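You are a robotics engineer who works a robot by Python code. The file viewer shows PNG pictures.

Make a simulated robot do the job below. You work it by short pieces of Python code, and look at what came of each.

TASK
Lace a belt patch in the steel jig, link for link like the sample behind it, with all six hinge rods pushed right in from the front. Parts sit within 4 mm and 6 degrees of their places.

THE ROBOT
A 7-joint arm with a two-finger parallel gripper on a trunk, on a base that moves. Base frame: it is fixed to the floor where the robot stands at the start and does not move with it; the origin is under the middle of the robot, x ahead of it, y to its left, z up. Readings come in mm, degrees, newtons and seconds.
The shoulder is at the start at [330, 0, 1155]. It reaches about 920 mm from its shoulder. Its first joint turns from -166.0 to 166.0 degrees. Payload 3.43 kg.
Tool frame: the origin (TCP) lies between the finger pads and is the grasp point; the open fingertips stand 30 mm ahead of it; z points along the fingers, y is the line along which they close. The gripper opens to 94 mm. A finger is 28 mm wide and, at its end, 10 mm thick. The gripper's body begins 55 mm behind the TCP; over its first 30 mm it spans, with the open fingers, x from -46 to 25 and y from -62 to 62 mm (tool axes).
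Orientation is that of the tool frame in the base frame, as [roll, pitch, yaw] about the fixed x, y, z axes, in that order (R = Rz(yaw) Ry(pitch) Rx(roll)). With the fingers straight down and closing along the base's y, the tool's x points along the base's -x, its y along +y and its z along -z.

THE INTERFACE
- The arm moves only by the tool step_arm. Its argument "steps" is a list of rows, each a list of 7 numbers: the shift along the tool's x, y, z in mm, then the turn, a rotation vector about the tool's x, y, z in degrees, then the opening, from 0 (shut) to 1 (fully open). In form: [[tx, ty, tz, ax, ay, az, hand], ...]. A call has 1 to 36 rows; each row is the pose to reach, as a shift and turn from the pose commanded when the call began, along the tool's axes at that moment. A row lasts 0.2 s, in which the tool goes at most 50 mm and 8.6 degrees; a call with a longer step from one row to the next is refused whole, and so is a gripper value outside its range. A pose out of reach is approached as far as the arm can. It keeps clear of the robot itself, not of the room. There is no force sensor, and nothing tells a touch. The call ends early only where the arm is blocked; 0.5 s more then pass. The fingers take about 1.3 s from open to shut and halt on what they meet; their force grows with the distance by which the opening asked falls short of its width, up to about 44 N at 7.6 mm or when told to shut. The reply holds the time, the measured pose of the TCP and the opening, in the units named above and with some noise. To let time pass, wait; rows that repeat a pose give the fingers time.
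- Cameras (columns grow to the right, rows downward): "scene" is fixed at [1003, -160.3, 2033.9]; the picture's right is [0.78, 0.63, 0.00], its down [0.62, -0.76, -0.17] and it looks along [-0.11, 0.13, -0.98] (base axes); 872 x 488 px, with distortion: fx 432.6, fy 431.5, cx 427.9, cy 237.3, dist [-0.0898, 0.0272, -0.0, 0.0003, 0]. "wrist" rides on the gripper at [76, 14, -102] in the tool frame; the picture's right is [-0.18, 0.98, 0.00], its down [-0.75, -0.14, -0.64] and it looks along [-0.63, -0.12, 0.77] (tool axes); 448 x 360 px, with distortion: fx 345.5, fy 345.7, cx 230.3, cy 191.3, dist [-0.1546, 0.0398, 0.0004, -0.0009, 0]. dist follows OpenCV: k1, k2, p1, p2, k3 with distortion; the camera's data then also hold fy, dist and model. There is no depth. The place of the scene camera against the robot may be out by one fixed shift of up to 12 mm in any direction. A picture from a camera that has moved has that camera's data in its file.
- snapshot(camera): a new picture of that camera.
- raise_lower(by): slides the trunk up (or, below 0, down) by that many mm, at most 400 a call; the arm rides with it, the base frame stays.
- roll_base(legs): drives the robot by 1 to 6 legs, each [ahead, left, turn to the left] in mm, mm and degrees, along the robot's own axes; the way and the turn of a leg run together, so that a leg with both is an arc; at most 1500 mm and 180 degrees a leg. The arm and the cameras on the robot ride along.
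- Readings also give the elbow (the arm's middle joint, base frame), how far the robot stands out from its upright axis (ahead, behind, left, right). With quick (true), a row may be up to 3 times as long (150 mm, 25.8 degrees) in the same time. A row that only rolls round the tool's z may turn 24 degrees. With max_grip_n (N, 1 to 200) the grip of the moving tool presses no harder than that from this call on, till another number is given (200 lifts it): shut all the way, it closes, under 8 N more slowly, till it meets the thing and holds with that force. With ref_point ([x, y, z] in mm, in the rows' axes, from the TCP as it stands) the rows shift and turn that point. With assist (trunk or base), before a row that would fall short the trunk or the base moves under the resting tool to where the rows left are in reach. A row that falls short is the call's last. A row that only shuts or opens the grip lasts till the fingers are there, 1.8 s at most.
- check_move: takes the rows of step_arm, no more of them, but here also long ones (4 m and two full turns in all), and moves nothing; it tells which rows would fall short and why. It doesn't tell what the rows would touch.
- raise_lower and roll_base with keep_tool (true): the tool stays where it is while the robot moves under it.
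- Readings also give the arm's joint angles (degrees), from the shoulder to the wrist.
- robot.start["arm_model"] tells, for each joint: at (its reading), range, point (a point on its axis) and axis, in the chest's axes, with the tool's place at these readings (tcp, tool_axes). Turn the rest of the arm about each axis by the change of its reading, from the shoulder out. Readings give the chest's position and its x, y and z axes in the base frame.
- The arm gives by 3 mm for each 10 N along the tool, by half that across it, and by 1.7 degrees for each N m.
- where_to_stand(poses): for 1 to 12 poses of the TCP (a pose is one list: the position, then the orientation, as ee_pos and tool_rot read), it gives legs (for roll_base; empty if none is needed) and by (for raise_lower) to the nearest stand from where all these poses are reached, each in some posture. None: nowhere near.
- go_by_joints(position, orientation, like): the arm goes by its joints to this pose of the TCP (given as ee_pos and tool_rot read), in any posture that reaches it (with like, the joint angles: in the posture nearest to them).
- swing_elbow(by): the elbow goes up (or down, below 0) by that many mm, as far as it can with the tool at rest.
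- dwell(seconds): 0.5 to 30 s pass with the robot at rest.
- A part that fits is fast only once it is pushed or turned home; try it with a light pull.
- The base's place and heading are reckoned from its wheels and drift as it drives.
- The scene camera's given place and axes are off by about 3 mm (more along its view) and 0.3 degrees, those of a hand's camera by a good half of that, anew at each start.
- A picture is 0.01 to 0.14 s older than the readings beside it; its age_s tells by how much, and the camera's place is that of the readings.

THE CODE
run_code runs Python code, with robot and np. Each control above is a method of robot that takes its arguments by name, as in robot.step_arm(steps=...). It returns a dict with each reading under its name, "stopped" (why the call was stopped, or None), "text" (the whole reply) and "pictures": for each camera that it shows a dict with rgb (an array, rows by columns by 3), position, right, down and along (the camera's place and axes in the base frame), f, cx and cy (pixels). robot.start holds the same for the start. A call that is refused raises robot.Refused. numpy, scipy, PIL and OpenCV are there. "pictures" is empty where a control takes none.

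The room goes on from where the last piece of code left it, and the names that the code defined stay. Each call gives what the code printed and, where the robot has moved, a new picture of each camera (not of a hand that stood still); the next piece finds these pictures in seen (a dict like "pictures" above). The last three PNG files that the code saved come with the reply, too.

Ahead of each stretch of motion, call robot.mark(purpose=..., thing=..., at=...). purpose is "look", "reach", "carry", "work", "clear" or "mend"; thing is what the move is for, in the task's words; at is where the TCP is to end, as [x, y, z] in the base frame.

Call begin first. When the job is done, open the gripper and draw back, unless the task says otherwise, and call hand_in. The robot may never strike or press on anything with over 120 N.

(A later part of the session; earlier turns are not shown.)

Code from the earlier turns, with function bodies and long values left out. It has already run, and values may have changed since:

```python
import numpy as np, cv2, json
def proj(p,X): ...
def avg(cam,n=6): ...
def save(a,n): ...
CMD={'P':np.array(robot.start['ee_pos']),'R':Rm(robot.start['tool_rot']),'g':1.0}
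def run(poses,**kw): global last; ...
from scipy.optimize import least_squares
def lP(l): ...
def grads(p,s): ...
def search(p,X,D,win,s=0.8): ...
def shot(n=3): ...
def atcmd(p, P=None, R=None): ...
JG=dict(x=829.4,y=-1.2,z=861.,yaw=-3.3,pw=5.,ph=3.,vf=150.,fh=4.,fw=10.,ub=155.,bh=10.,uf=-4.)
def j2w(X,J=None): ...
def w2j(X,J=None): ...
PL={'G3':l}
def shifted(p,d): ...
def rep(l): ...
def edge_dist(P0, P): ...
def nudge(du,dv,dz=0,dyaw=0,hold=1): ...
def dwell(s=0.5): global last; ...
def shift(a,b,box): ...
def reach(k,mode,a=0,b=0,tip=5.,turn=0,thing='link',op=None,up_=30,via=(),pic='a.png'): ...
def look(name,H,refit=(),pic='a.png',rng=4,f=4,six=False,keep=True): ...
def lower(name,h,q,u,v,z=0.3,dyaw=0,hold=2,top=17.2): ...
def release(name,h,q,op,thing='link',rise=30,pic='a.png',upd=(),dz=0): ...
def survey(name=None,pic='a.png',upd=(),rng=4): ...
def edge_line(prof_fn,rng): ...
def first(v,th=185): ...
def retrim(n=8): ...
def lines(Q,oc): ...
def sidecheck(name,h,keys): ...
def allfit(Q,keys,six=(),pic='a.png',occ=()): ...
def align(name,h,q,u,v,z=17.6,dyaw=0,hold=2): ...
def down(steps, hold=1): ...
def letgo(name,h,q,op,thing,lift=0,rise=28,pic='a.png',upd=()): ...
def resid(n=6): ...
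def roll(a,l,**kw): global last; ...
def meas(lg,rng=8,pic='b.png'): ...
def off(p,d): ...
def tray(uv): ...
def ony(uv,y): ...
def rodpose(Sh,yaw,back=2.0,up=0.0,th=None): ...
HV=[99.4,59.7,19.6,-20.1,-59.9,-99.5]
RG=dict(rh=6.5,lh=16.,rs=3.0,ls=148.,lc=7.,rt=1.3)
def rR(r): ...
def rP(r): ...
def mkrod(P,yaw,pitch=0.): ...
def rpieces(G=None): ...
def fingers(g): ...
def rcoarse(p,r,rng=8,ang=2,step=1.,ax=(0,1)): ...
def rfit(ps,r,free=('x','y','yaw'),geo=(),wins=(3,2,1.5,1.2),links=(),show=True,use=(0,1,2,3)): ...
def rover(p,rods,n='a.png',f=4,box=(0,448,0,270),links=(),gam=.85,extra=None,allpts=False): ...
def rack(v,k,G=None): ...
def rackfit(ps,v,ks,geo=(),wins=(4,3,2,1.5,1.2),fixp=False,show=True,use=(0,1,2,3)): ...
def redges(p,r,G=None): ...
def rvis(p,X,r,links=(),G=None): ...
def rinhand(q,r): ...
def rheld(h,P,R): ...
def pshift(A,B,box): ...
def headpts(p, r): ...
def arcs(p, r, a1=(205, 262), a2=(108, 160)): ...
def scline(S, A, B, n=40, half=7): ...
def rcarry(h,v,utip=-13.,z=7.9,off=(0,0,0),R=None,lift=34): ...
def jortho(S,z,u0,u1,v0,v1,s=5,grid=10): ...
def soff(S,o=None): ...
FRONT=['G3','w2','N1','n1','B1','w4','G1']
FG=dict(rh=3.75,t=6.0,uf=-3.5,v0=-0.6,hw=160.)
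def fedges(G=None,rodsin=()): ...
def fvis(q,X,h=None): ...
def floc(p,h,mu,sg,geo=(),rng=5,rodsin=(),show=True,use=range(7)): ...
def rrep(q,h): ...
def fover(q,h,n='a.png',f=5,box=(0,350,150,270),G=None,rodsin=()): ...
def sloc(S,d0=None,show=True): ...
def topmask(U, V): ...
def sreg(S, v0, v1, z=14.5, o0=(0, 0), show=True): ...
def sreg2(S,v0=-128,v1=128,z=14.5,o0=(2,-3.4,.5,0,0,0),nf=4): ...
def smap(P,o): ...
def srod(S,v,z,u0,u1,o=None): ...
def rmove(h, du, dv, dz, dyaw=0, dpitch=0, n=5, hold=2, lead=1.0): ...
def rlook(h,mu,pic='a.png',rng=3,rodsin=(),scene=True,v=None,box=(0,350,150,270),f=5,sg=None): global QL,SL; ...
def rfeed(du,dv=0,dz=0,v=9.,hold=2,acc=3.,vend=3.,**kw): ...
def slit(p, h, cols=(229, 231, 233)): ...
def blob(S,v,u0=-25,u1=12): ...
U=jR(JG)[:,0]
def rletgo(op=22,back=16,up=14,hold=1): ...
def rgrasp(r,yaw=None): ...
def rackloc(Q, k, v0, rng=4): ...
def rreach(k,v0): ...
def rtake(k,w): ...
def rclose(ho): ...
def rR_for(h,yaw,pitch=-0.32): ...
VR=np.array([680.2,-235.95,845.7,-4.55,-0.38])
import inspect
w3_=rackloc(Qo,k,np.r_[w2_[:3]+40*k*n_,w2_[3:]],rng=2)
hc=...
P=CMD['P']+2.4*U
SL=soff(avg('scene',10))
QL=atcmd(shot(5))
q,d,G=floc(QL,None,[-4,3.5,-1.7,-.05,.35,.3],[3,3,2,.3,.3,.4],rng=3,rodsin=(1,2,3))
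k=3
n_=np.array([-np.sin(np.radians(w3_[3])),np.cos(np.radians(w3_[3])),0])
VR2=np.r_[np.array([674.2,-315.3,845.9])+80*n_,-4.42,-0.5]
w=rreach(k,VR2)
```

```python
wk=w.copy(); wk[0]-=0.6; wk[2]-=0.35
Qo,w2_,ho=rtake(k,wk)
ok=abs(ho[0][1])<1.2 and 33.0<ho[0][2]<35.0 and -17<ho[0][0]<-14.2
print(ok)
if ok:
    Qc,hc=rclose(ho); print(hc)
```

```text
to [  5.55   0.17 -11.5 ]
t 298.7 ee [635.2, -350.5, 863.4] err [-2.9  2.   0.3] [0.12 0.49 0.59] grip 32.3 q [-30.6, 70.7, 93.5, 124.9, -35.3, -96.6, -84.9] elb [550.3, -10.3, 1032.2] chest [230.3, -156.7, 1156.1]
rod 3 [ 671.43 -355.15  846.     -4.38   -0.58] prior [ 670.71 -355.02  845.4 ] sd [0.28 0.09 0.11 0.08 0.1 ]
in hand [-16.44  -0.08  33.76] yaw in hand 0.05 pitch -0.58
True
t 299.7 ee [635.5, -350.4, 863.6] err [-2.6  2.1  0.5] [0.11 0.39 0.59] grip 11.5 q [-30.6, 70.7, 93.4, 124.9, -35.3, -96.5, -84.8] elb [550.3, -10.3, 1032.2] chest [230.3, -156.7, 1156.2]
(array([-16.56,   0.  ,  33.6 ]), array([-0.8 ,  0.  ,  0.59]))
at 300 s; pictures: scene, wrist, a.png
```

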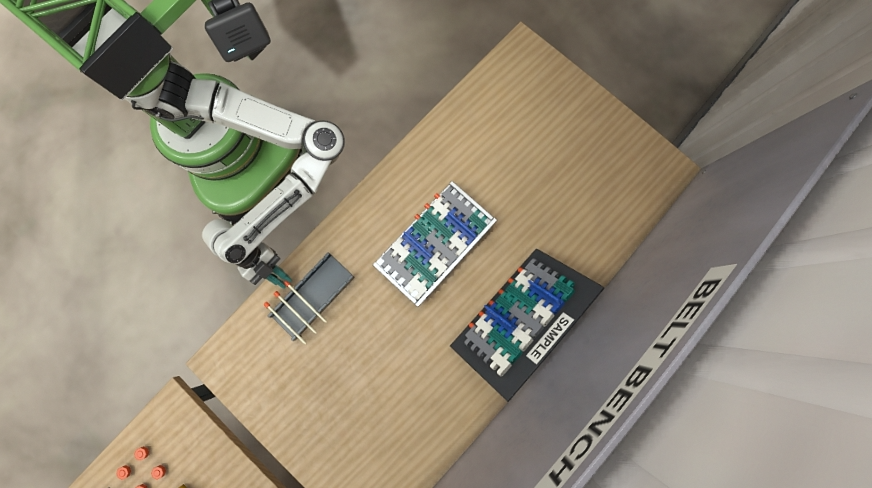

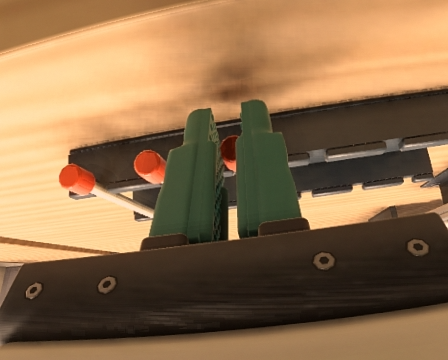

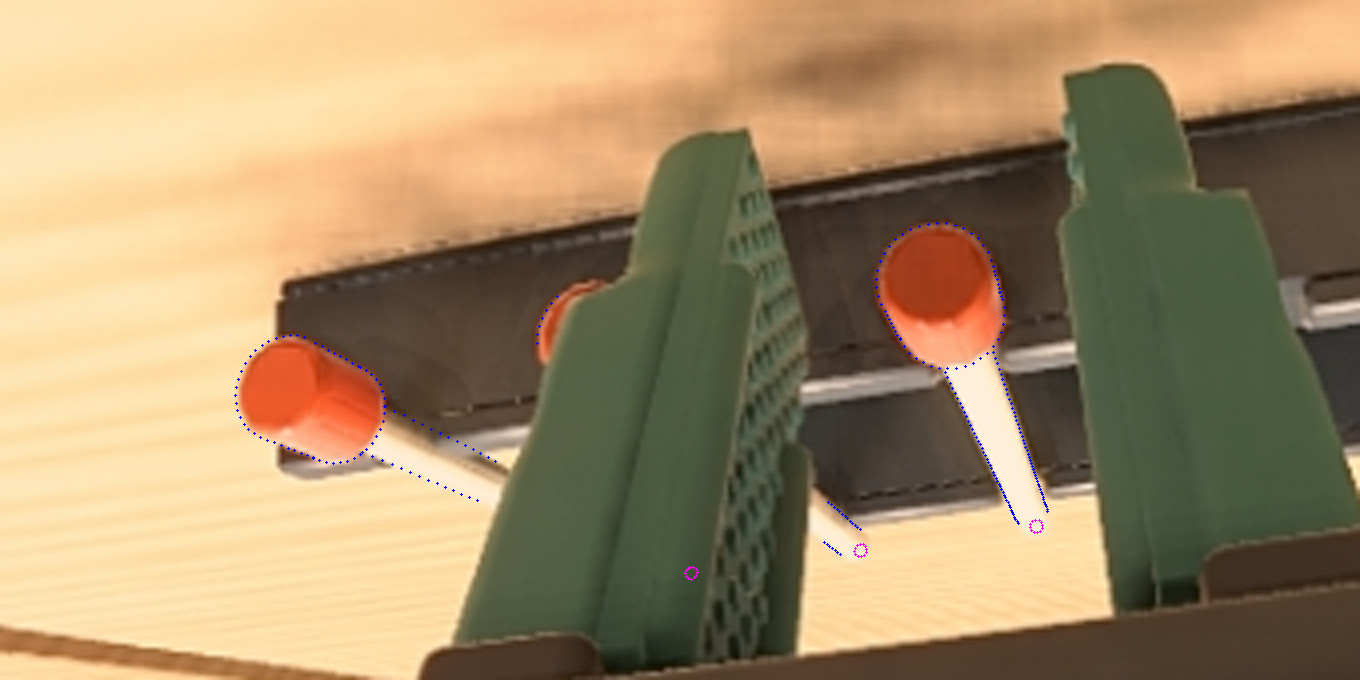

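```python
DOFF=[-5.0,3.7,-1.4]
rcarry(hc,-20.1,utip=-6,off=DOFF,R=rR_for(hc,-3.95,-0.35))
MU=list(DOFF)+[-.05,.35,.3]
q,d=rlook(hc,MU,rodsin=(1,2,3),box=(0,448,130,270),f=4)
```

```text
t 302.6 ee [641.0, -10.2, 888.1] err [-4.5  3.5  0.3] [-0.07  0.18  0.44] grip 11.5 q [-89.3, 83.6, 99.2, 125.5, -56.2, -56.8, -41.3] elb [270.9, 213.1, 1105.8] chest [229.5, -157.0, 1154.4]
floc [-5.25  3.69 -0.74  0.04  0.33  0.35] {} rms 0.61 n 137 sd [0.44 1.12 0.43 0.08 0.12 0.25]
  shoulder [-154.35  -19.92    8.37] tip [ -6.35 -19.54   8.41]
  scene v at shoulder, tip: [-20.05 -20.35] sd 0.10
at 303 s; pictures: scene, wrist, a.png
```

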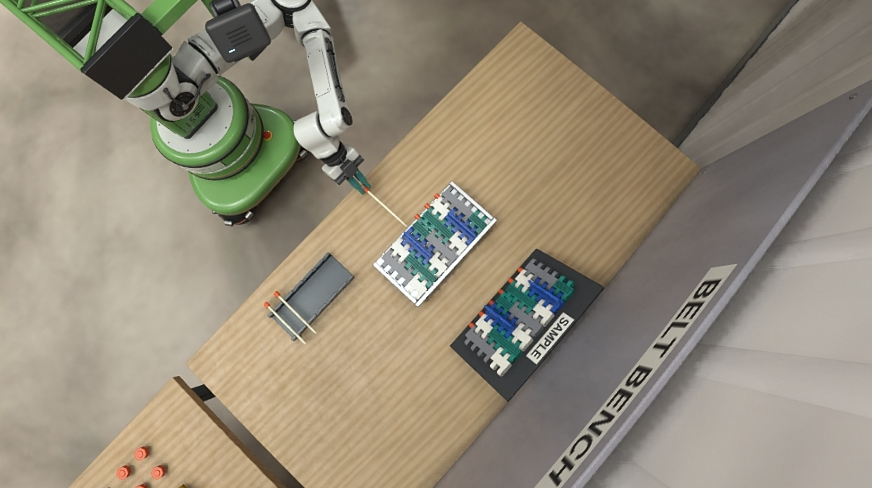

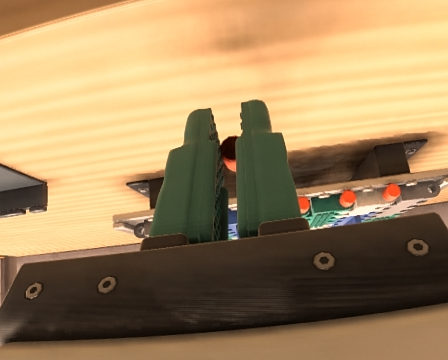

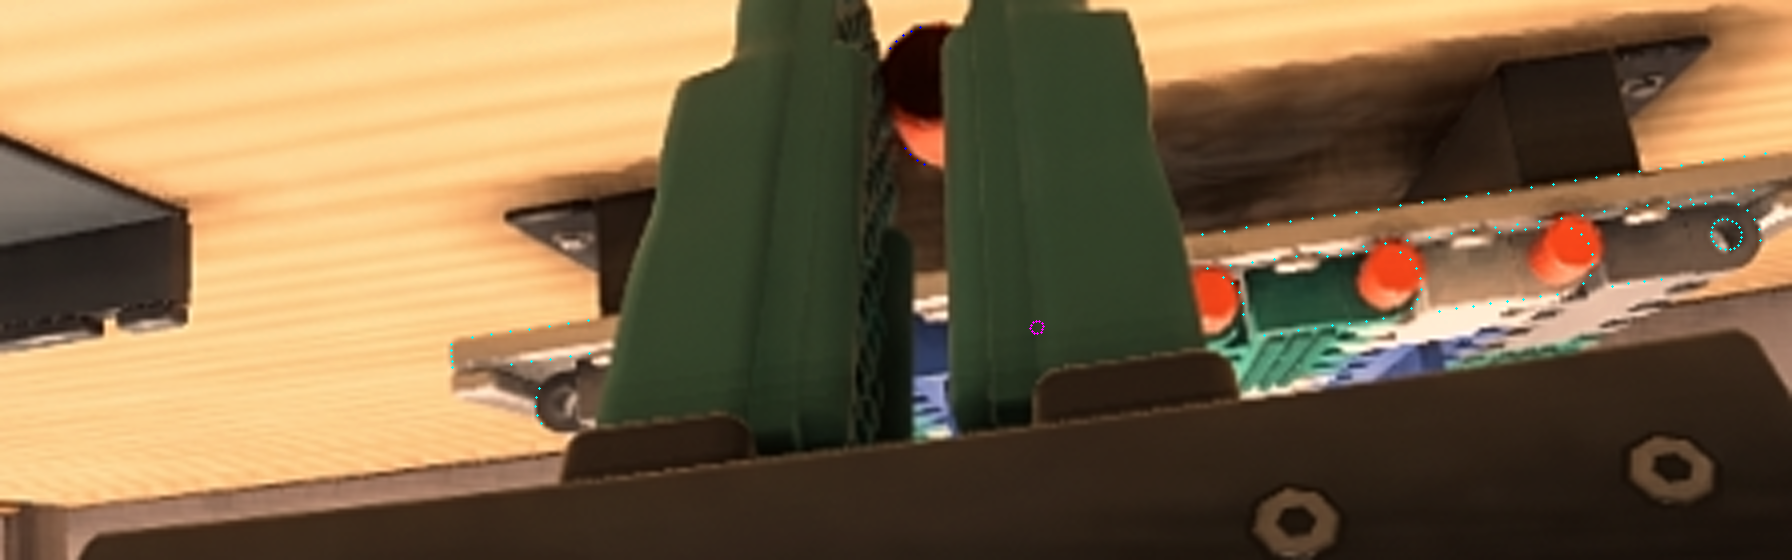

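```python
robot.mark(purpose='work',thing='hinge rod',at=(CMD['P']+160*U).round().tolist())
rmove(hc,18,0.5,-0.45,dyaw=0,n=6,lead=3.0)
q,d=rlook(hc,[-5.3,3.4,-.9,0,.35,.3],rodsin=(1,2,3),box=(0,448,130,270),f=4)
```

```text
t 304.3 ee [659.6, -11.7, 888.2] err [-3.9  2.7  0.9] [-0.07  0.18  0.44] grip 11.5 q [-86.9, 83.2, 98.6, 122.6, -56.7, -56.9, -40.7] elb [289.0, 208.4, 1104.8] chest [229.6, -157.0, 1154.4]
floc [-5.82  0.23 -0.58  0.23  0.34  1.16] {} rms 0.69 n 140 sd [0.46 1.76 0.39 0.11 0.12 0.42]
  shoulder [-136.7   -22.38    8.07] tip [ 11.27 -19.89   8.07]
  scene v at shoulder, tip: [-19.58 -20.  ] sd 0.10
at 304 s; pictures: scene, wrist, a.png
```

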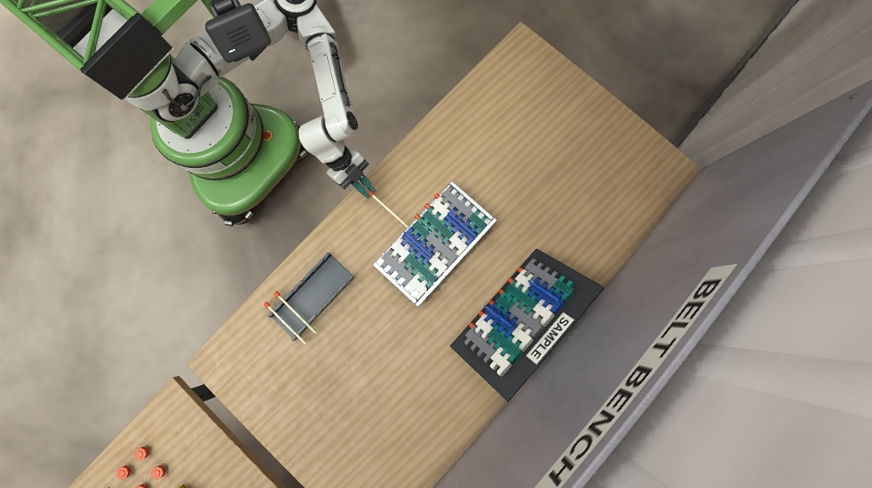

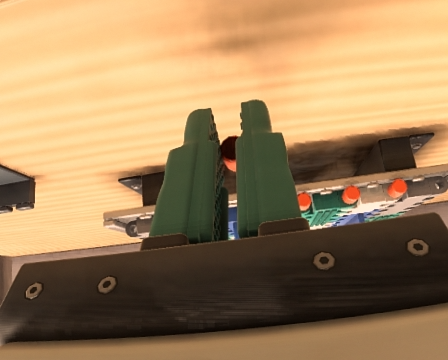

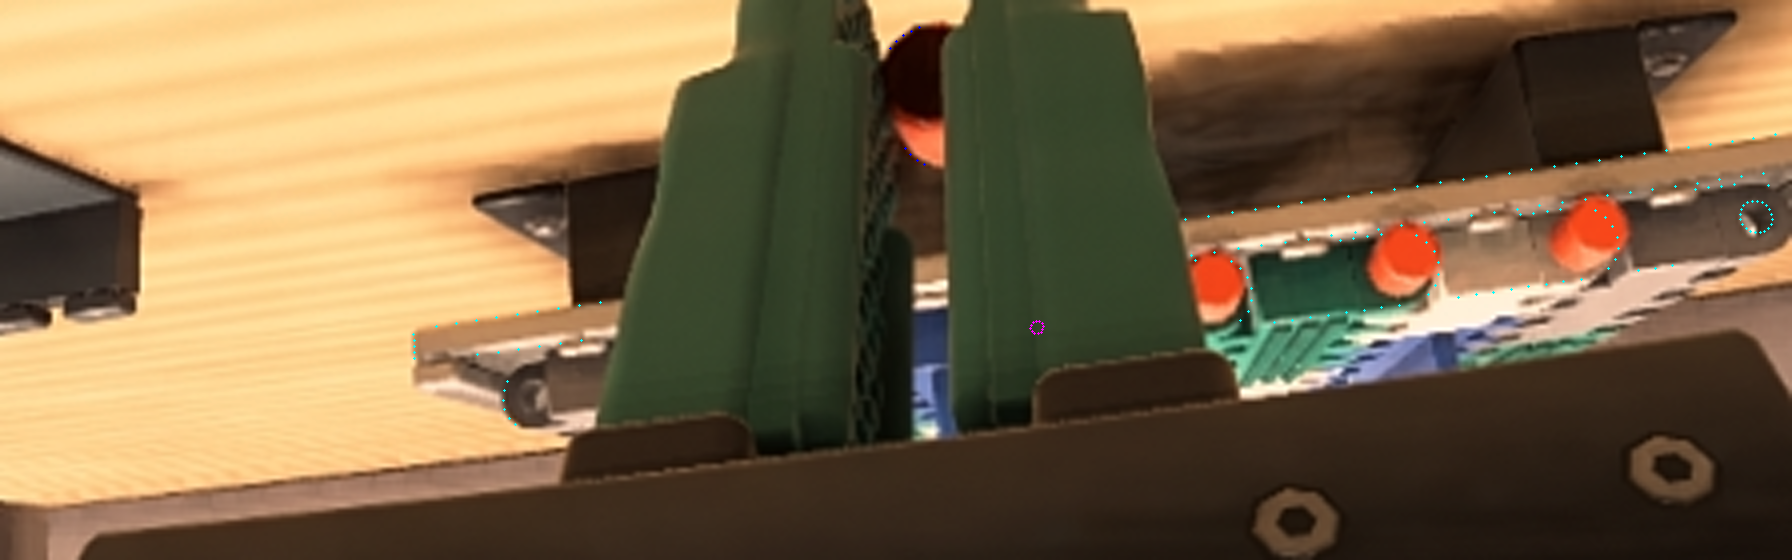

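```python
rfeed(143,-0.3,0,v=11,acc=3.5,vend=2.2,max_grip_n=26)
q,d=rlook(hc,[-7,3.6,-1.3,-.05,.35,.3],rodsin=(1,2,3),box=(0,448,60,270),f=4,sg=[3,3,2,.3,.3,.4])
print([np.round(blob(SL,v),2).tolist() for v in HV[:4]])
save(jortho(SL,12,-40,160,-165,165,s=4),'b.png')
```

```text
t 308.2 ee [799.4, -20.4, 888.6] err [-6.8  3.7  1.3] [-0.04  0.58  0.44] grip 11.5 q [-68.0, 78.8, 92.0, 96.4, -61.3, -56.9, -30.5] elb [401.5, 166.9, 1085.9] chest [230.6, -156.8, 1158.6]
floc [-10.78   5.05  -0.41   0.01   0.36   0.68] {} rms 0.69 n 167 sd [0.4  0.35 0.23 0.1  0.29 0.22]
  shoulder [  1.04 -18.54   8.23] tip [149.03 -17.3    8.22]
[[-10.25, 3.75, -3.25], [-10.75, 2.75, -4.0], [-10.5, 2.25, -4.12], [-10.25, 3.0, -3.62]]
at 308 s; pictures: scene, wrist, a.png, b.png
```

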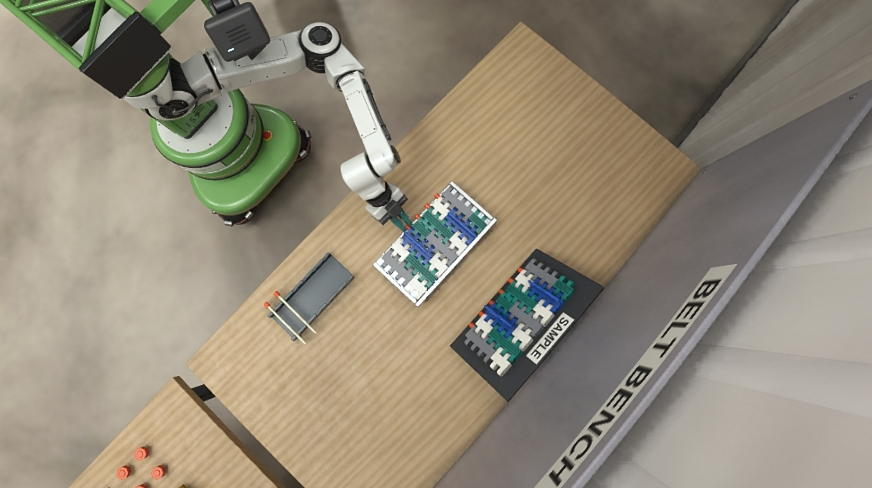

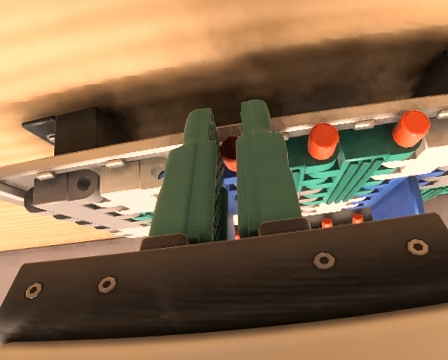

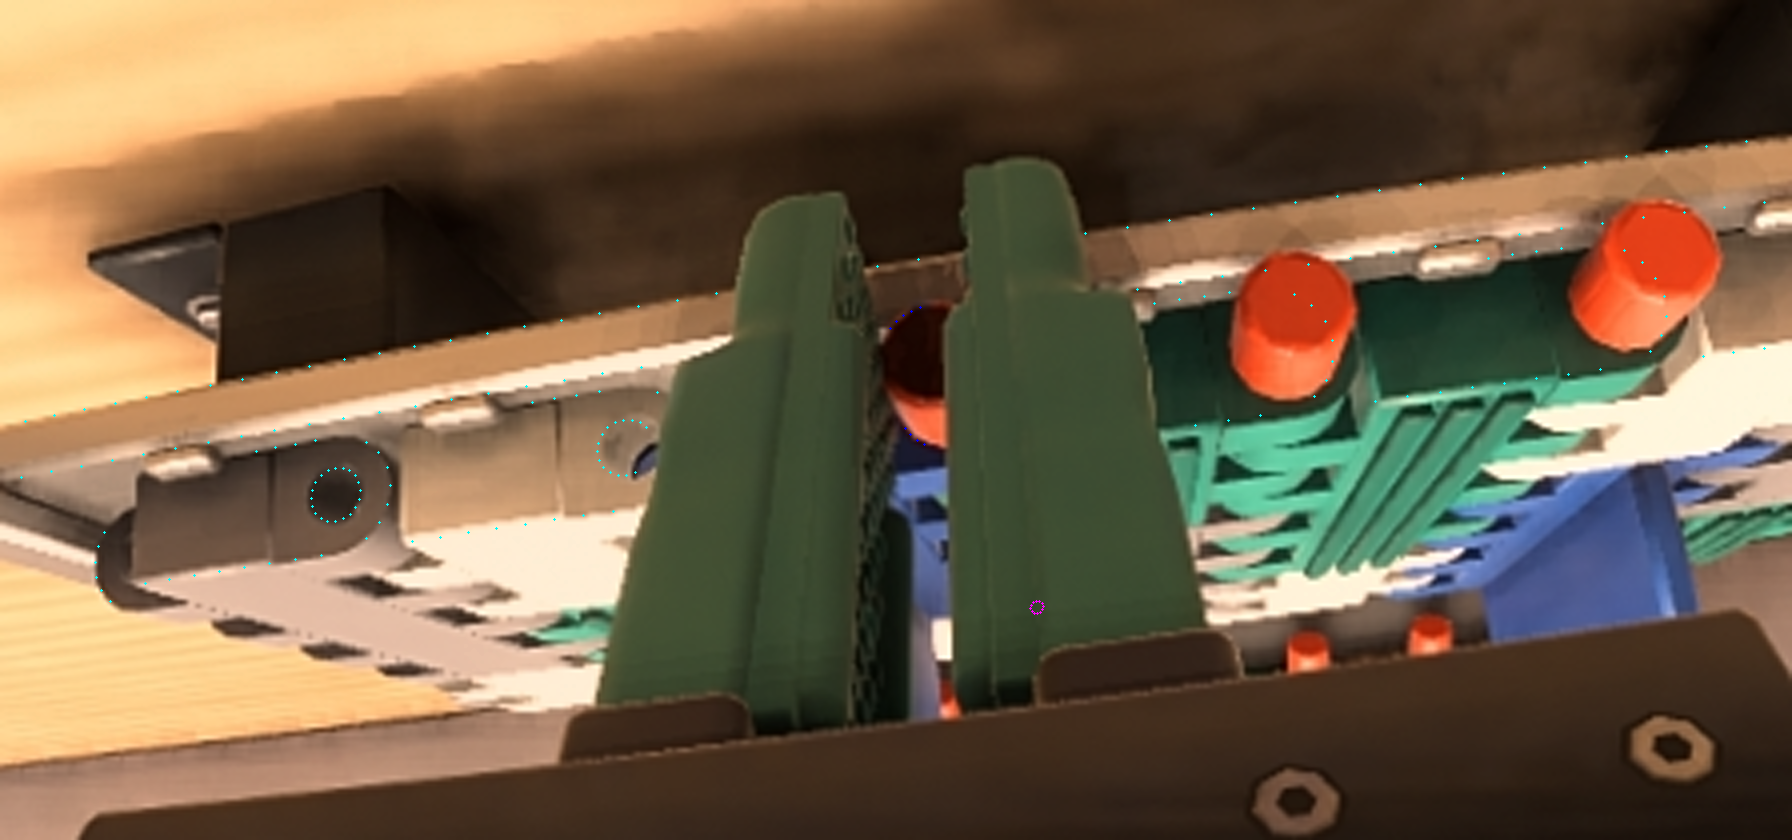

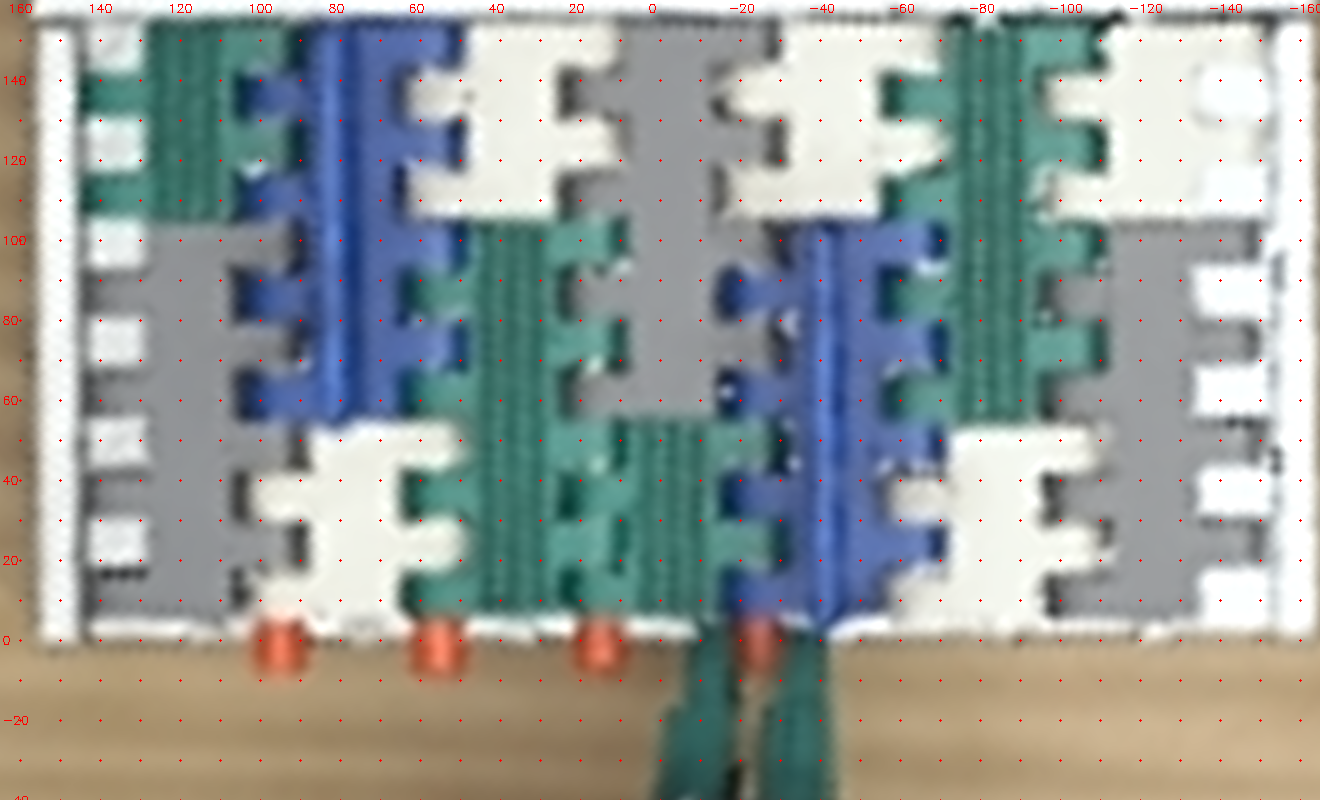

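```python
for mu in ([-7,3.6,-1.3,-.05,.35,.3],[-8.5,4,-1,0,.35,.5]):
    q,d,G=floc(QL,hc,mu,[3,3,2,.3,.3,.4],rng=0,rodsin=(1,2,3)); rrep(q,hc)
q,d,G=floc(QL,hc,[-8,4,-1,0,.35,.5],[3,3,2,.3,.3,.4],rng=0,rodsin=(1,2,3),use=(0,1,4,6)); rrep(q,hc)
print(FRONT); print({k_:w2j(lP(PL[k_])).round(2) for k_ in FRONT})
SL=soff(avg('scene',30))
save(jortho(SL,12,-25,25,-45,115,s=10),'b.png')
print([np.round(blob(SL,v),2).tolist() for v in HV[:4]])
```

```text
floc [-8.47  3.96 -1.43 -0.17  0.4   0.33] {} rms 0.63 n 158 sd [0.29 0.3  0.21 0.09 0.3  0.19]
  shoulder [  3.4  -19.73   7.19] tip [151.4  -19.4    7.08]
floc [-8.75  4.01 -1.27 -0.12  0.43  0.42] {} rms 0.62 n 157 sd [0.36 0.3  0.24 0.1  0.32 0.2 ]
  shoulder [  3.11 -19.64   7.33] tip [151.11 -19.08   7.14]
floc [-8.38  3.89 -1.54 -0.15  0.36  0.34] {} rms 0.50 n 89 sd [0.3  0.33 0.22 0.11 0.3  0.21]
  shoulder [  3.51 -19.79   7.11] tip [151.51 -19.42   7.11]
['G3', 'w2', 'N1', 'n1', 'B1', 'w4', 'G1']
{'G3': array([ 52.49, 119.14,   0.  ]), 'w2': array([27.3, 79.6,  0. ]), 'N1': array([51.8, 39.7,  0. ]), 'n1': array([26.1, -0.9,  0. ]), 'B1': array([ 51.9, -40.1,   0. ]), 'w4': array([ 26.36, -79.54,   0.  ]), 'G1': array([  51.72, -119.43,    0.  ])}
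[[-10.25, 3.75, -3.25], [-10.75, 2.75, -4.0], [-10.5, 2.25, -4.12], [-10.5, 3.0, -3.75]]
at 308 s; pictures: b.png
```

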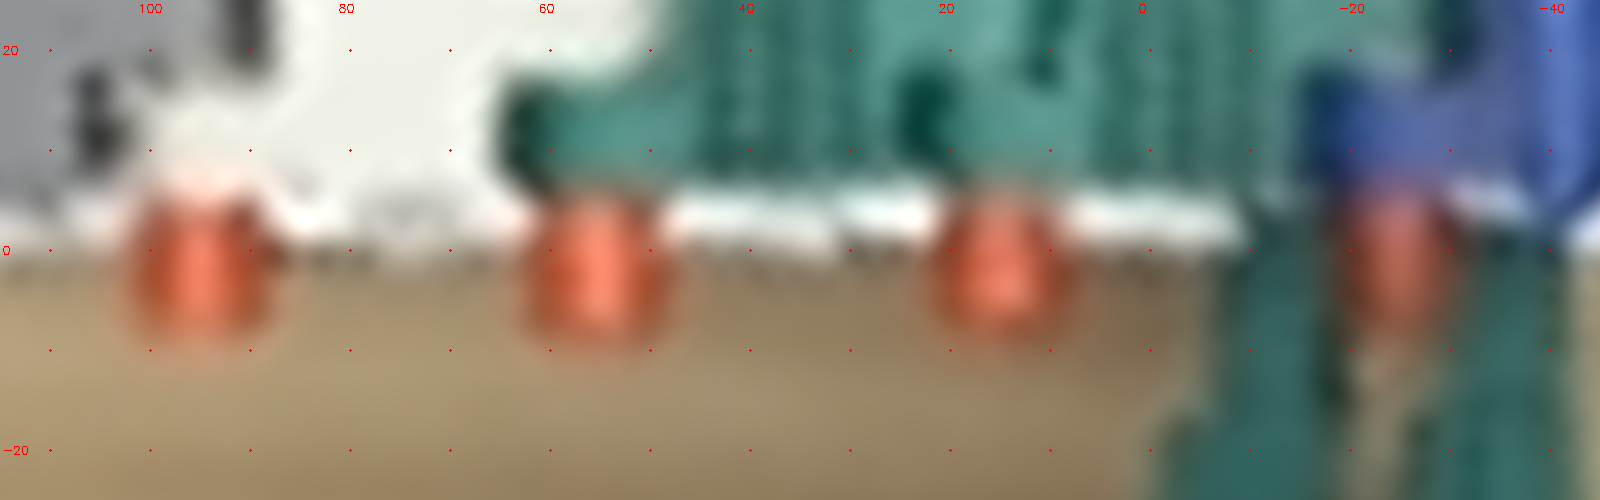

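```python
rletgo(hold=0)
k=4
VR2=np.r_[np.array([671.1,-355.1,845.8])+120*n_,-4.42,-0.55]
w=rreach(k,VR2)
SL=soff(avg('scene',10)); print([np.round(blob(SL,v),2).tolist() for v in HV[:4]])
```

```text
t 310.1 ee [785.3, -20.9, 901.1] err [-4.9  2.1 -0.2] [0.25 0.16 0.38] grip 31.9 q [-69.9, 80.6, 91.8, 100.1, -61.8, -57.9, -32.1] elb [391.6, 171.9, 1097.7] chest [231.1, -156.6, 1156.1]
t 313.1 ee [626.8, -390.2, 876.3] err [-2.7  2.3  1.8] [-0.07  0.21  0.46] grip 31.9 q [-23.1, 69.9, 89.9, 122.6, -35.4, -100.9, -86.7] elb [566.6, -56.5, 1027.7] chest [231.1, -156.7, 1156.6]
rod 4 [ 668.   -394.87  844.75   -4.28   -0.52] prior [ 668.08 -394.99  845.8 ] sd [0.4  0.11 0.21 0.09 0.15]
[[-10.5, 3.75, -3.38], [-11.0, 2.75, -4.12], [-10.75, 2.25, -4.25], [-11.0, 2.75, -4.12]]
at 313 s; pictures: scene, wrist, a.png
```

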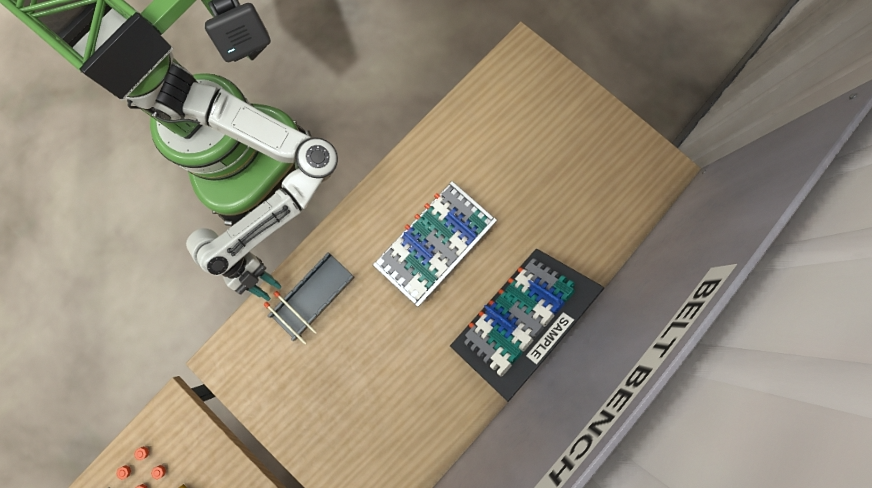

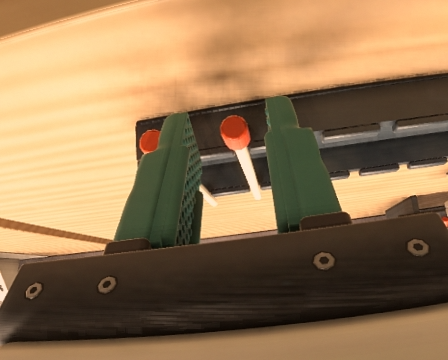

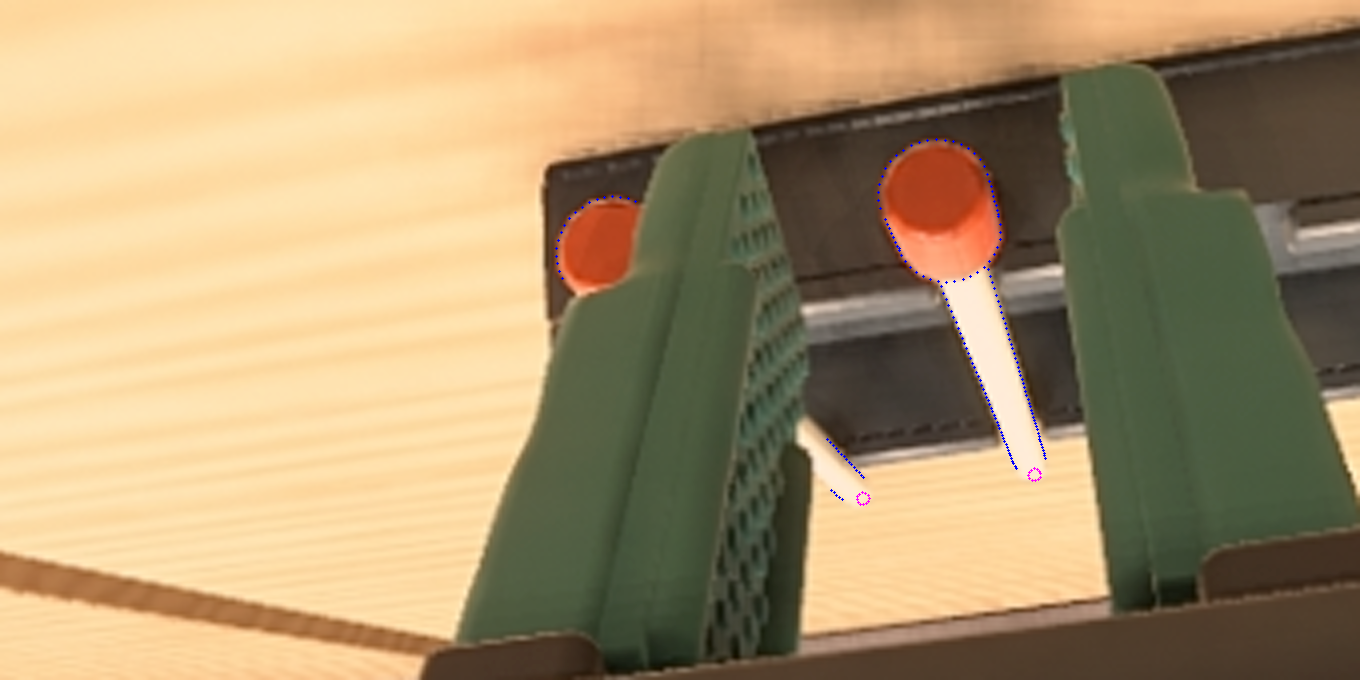

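```python
wk=w.copy(); wk[0]-=0.2; wk[2]+=0.1
Qo,w2_,ho=rtake(k,wk)
ok=abs(ho[0][1])<1.2 and 33.0<ho[0][2]<35.0 and -17<ho[0][0]<-14.2
print(ok)
if ok:
    Qc,hc=rclose(ho); print(hc)
```

```text
to [  5.71   0.04 -11.95]
t 314.4 ee [633.1, -391.2, 864.4] err [-2.1  1.2  1.9] [-0.07  0.21  0.32] grip 31.9 q [-23.4, 69.8, 91.5, 121.3, -34.6, -98.8, -86.7] elb [564.8, -55.4, 1025.0] chest [231.1, -156.7, 1155.9]
rod 4 [ 668.05 -394.71  845.29   -4.1    -0.5 ] prior [ 667.8  -394.87  844.85] sd [0.5  0.13 0.24 0.09 0.12]
in hand [-15.95   0.18  33.6 ] yaw in hand 0.19 pitch -0.50
True
t 315.4 ee [633.3, -391.1, 864.1] err [-1.9  1.3  1.6] [-0.07  0.21  0.32] grip 11.3 q [-23.4, 69.8, 91.5, 121.2, -34.5, -98.8, -86.7] elb [564.8, -55.4, 1025.0] chest [231.1, -156.7, 1155.8]
(array([-16.07,   0.  ,  33.44]), array([-0.8 ,  0.  ,  0.59]))
at 315 s; pictures: scene, wrist, a.png
```

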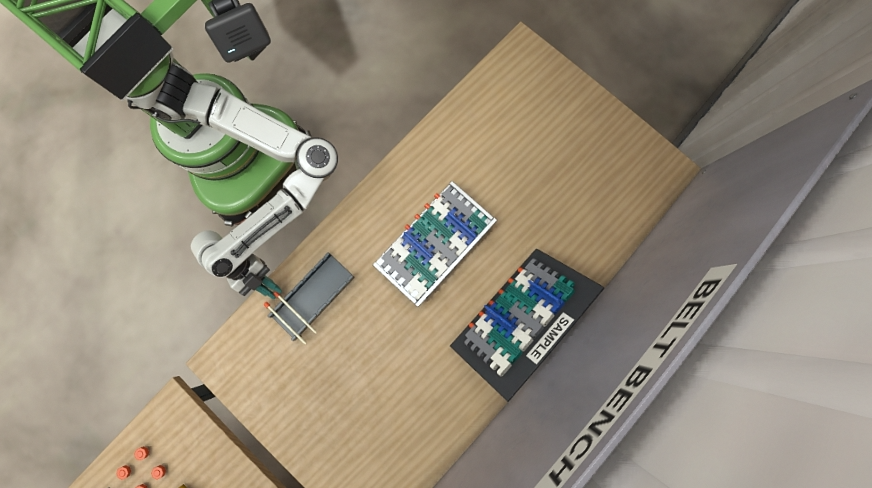

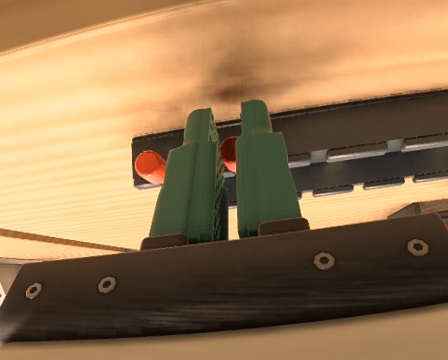

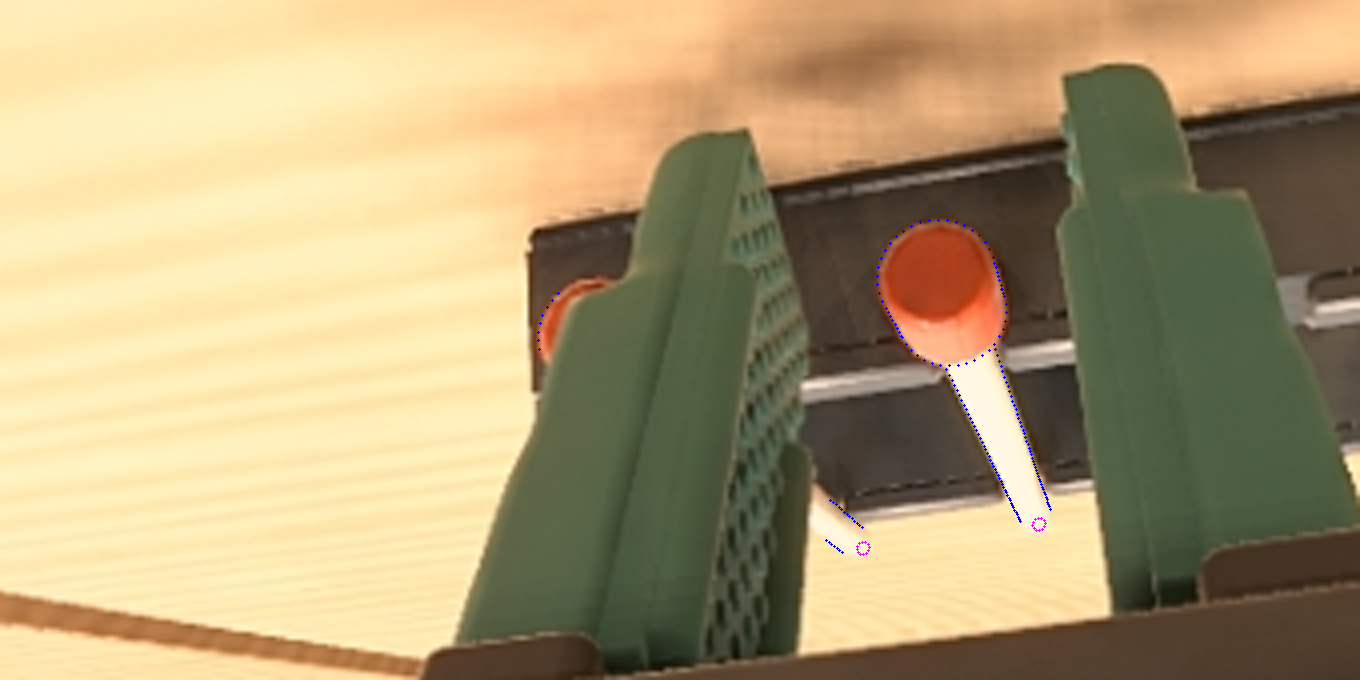

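```python
dd=hc[1].copy(); dd[1]=0; hc=(hc[0],dd/np.linalg.norm(dd))
DOFF=[-5.2,3.7,-1.0]
rcarry(hc,-59.65,utip=-6,off=DOFF,R=rR_for(hc,-3.87,-0.35))
MU=list(DOFF)+[-.05,.35,.2]
q,d=rlook(hc,MU,rodsin=(1,2,3,4),box=(0,448,130,270),f=4)
```

```text
t 318.3 ee [637.7, -50.9, 889.7] err [-5.9  2.4  2.2] [0.27 0.43 0.35] grip 11.3 q [-84.8, 81.2, 98.5, 129.4, -51.3, -63.0, -48.5] elb [302.4, 203.8, 1095.8] chest [230.2, -155.8, 1158.6]
floc [-4.42  2.65 -1.43  0.03  0.34  0.03] {} rms 0.68 n 101 sd [1.9  1.55 0.58 0.17 0.12 0.44]
  shoulder [-153.26  -60.63    7.27] tip [ -5.26 -60.88   7.28]
  scene v at shoulder, tip: [-59.66 -59.01] sd 0.12
at 318 s; pictures: scene, wrist, a.png
```

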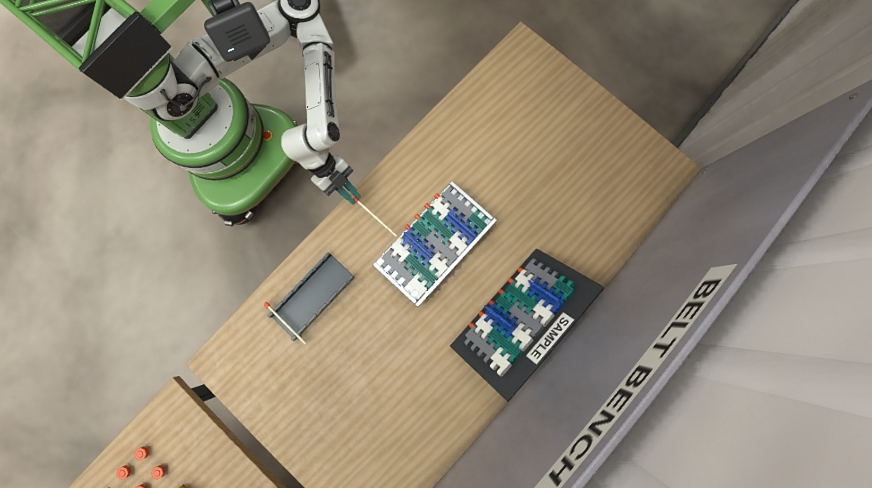

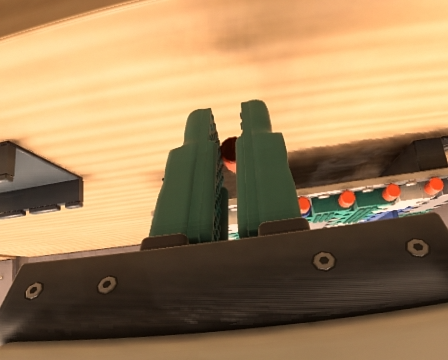

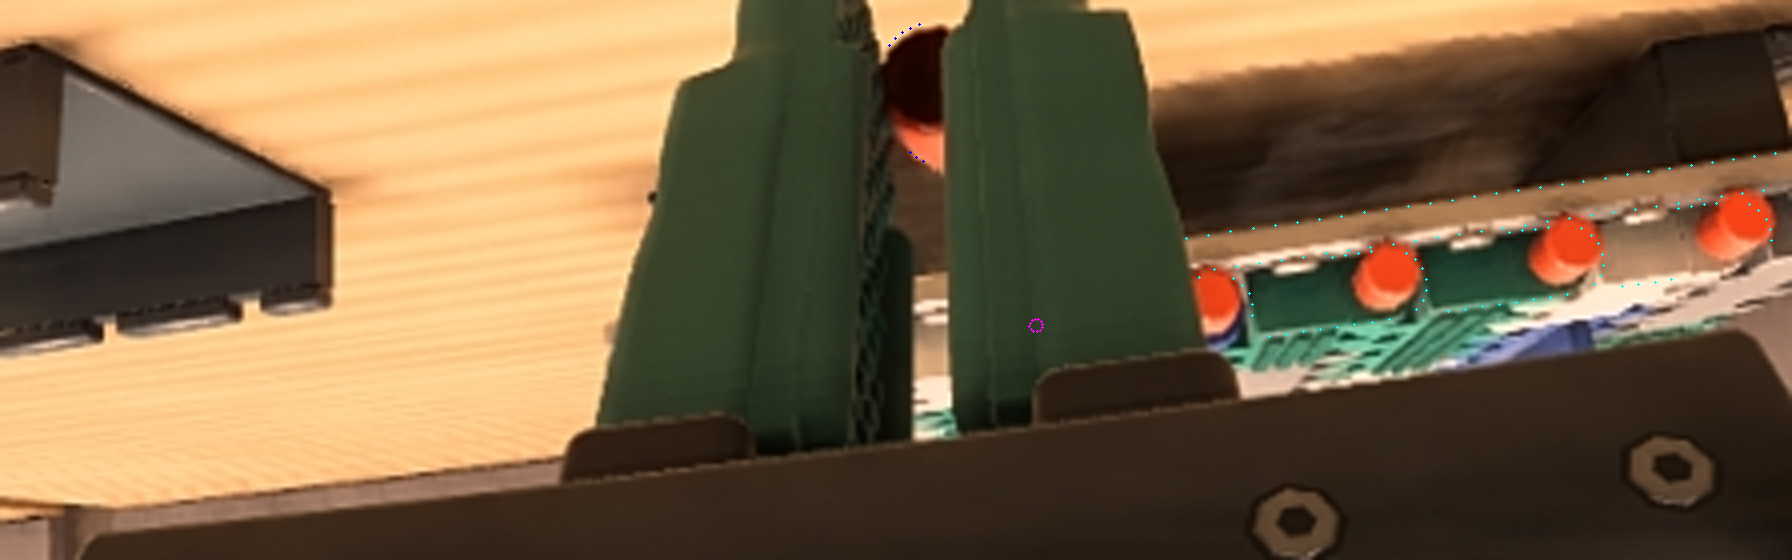

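```python
HU=[5.0,4.0,3.9,3.5,3.0,3.0]; HVs=[99.4,59.7,19.4,-20.0,-59.6,-99.45]
def jrod(i,z=7.9): return mkrod(j2w([HU[i],HVs[i],z]),JG['yaw'],0.)
def floc2(p,h,mu,sg,nin,show=True):
    mu=np.array(mu,float); sg=np.array(sg,float); d=mu.copy(); grads(p,.8); rin=tuple(range(1,nin+1))
    for win in (2.5,2,1.5,1.2,1.2):
        q=shifted(p,d); X,D,T=fedges(FG,rin); ok=fvis(q,X,h)&np.isin(T,(0,2,4,5,6)); X,D=X[ok],D[ok]
        for i in range(nin):
            r=jrod(i); Xr,Dr,kk=redges(q,r); o=rvis(q,Xr,r)&(kk<3)&fvis(q,Xr,h); X=np.r_[X,Xr[o]]; D=np.r_[D,Dr[o]]
        t,nr,w_=search(q,X,D,win)
        res=lambda v: np.r_[((proj(shifted(p,v),X)-t)*nr).sum(1)*w_,(v-mu)/sg*.8]
        s=least_squares(res,d,loss='soft_l1',f_scale=.5,max_nfev=20); d=s.x
    n=(w_**2).sum(); rms=np.sqrt(np.minimum(s.fun[:-6]**2,2).sum()/n); sd=np.sqrt(np.diag(np.linalg.pinv(s.jac.T@s.jac)))*.8
    if show: print('floc2',d.round(2),'rms %.2f n %d'%(rms,n),'sd',sd.round(2))
    return shifted(p,d),d,X
def headshift(p,h):
    # height of the held head against its assumed place
    r=rheld(h,p['TP'],p['TR']); X,D,kk=redges(p,r); o=rvis(p,X,r)&(kk<3); uv=proj(p,X); o&=(uv[:,0]>222.5)&(uv[:,0]<234)
    up=p['TR']@np.array([-.6,0,-.8]); dz=0
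    for win in (2.5,1.5,1.2):
        t,nr,w_=search(p,X[o]+dz*up,D[o],win); s=least_squares(lambda v:((proj(p,X[o]+v[0]*up)-t)*nr).sum(1)*w_,[dz],loss='soft_l1',f_scale=.5); dz=s.x[0]
    return dz,o.sum()
q,d,Xf=floc2(QL,hc,[-5.2,3.7,-1,-.05,.35,.3],[1.5,1.,1.5,.3,.12,.4],4); rrep(q,hc)
print('held head: closed at rack',headshift(Qc,hc),'now',headshift(QL,hc))
rover(q,[rheld(hc,q['TP'],q['TR'])],'a.png',6,(180,448,125,250),gam=1.1,extra=Xf,allpts=True)
```

```text
floc2 [-5.94  4.96 -0.09 -0.02  0.36 -0.15] rms 0.67 n 255 sd [1.36 1.4  0.49 0.13 0.12 0.43]
  shoulder [-154.93  -58.53    8.6 ] tip [ -6.93 -59.23   8.6 ]
held head: closed at rack (np.float64(0.09972099059420662), np.int64(7)) now (np.float64(0.6700997016121458), np.int64(7))
at 318 s; pictures: a.png
```

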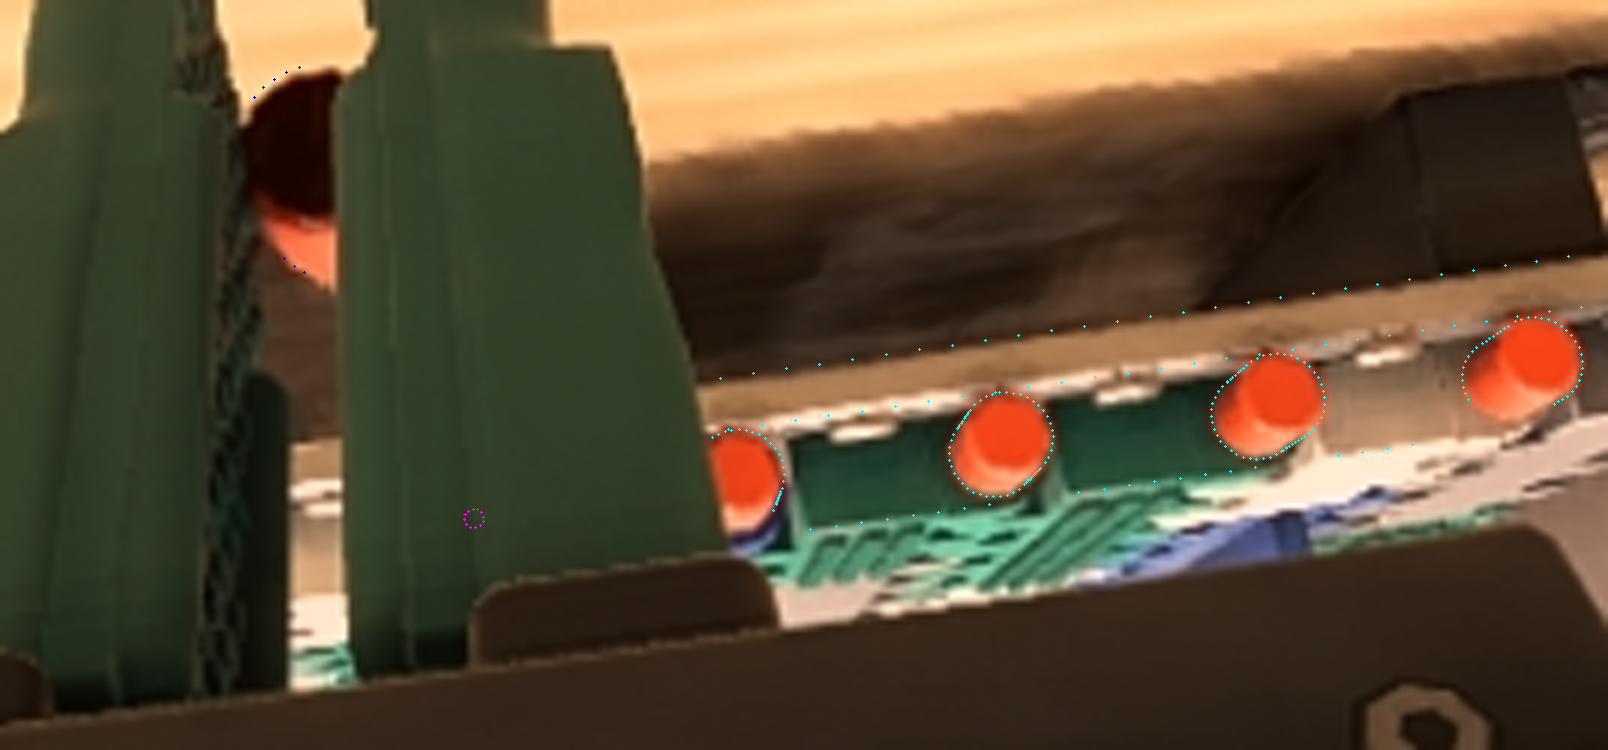

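```python
robot.mark(purpose='work',thing='hinge rod',at=(CMD['P']+160*U).round().tolist())
rmove(hc,18,0.0,-0.5,dyaw=-0.12,n=6,lead=3.0)
q,d=rlook(hc,[-5.5,3.6,-.8,0,.35,.2],rodsin=(1,2,3,4),box=(0,448,130,270),f=4,sg=[1.5,1.,1.5,.3,.12,.4])
q,d,Xf=floc2(QL,hc,[-5.5,3.7,-.8,-.05,.35,.2],[2.5,1.,1.5,.3,.12,.4],4); rrep(q,hc); print(headshift(QL,hc))
```

```text
t 320.0 ee [656.6, -52.4, 888.3] err [-5.   2.   1.3] [0.26 0.33 0.57] grip 11.3 q [-82.3, 80.8, 97.7, 126.2, -51.8, -62.9, -47.7] elb [314.2, 200.9, 1096.3] chest [230.2, -155.9, 1158.6]
floc [-2.46  2.97 -1.57  0.04  0.35 -0.03] {} rms 0.70 n 104 sd [0.84 1.2  0.44 0.15 0.12 0.35]
  shoulder [-133.32  -60.21    6.63] tip [ 14.68 -60.9    6.64]
  scene v at shoulder, tip: [-60.31 -59.64] sd 0.14
floc2 [-4.75  5.03 -0.24  0.01  0.34 -0.28] rms 0.64 n 255 sd [0.5  0.82 0.4  0.11 0.12 0.25]
  shoulder [-135.74  -58.46    7.97] tip [ 12.25 -59.81   8.  ]
(np.float64(0.6583213166767831), np.int64(7))
at 320 s; pictures: scene, wrist, a.png
```

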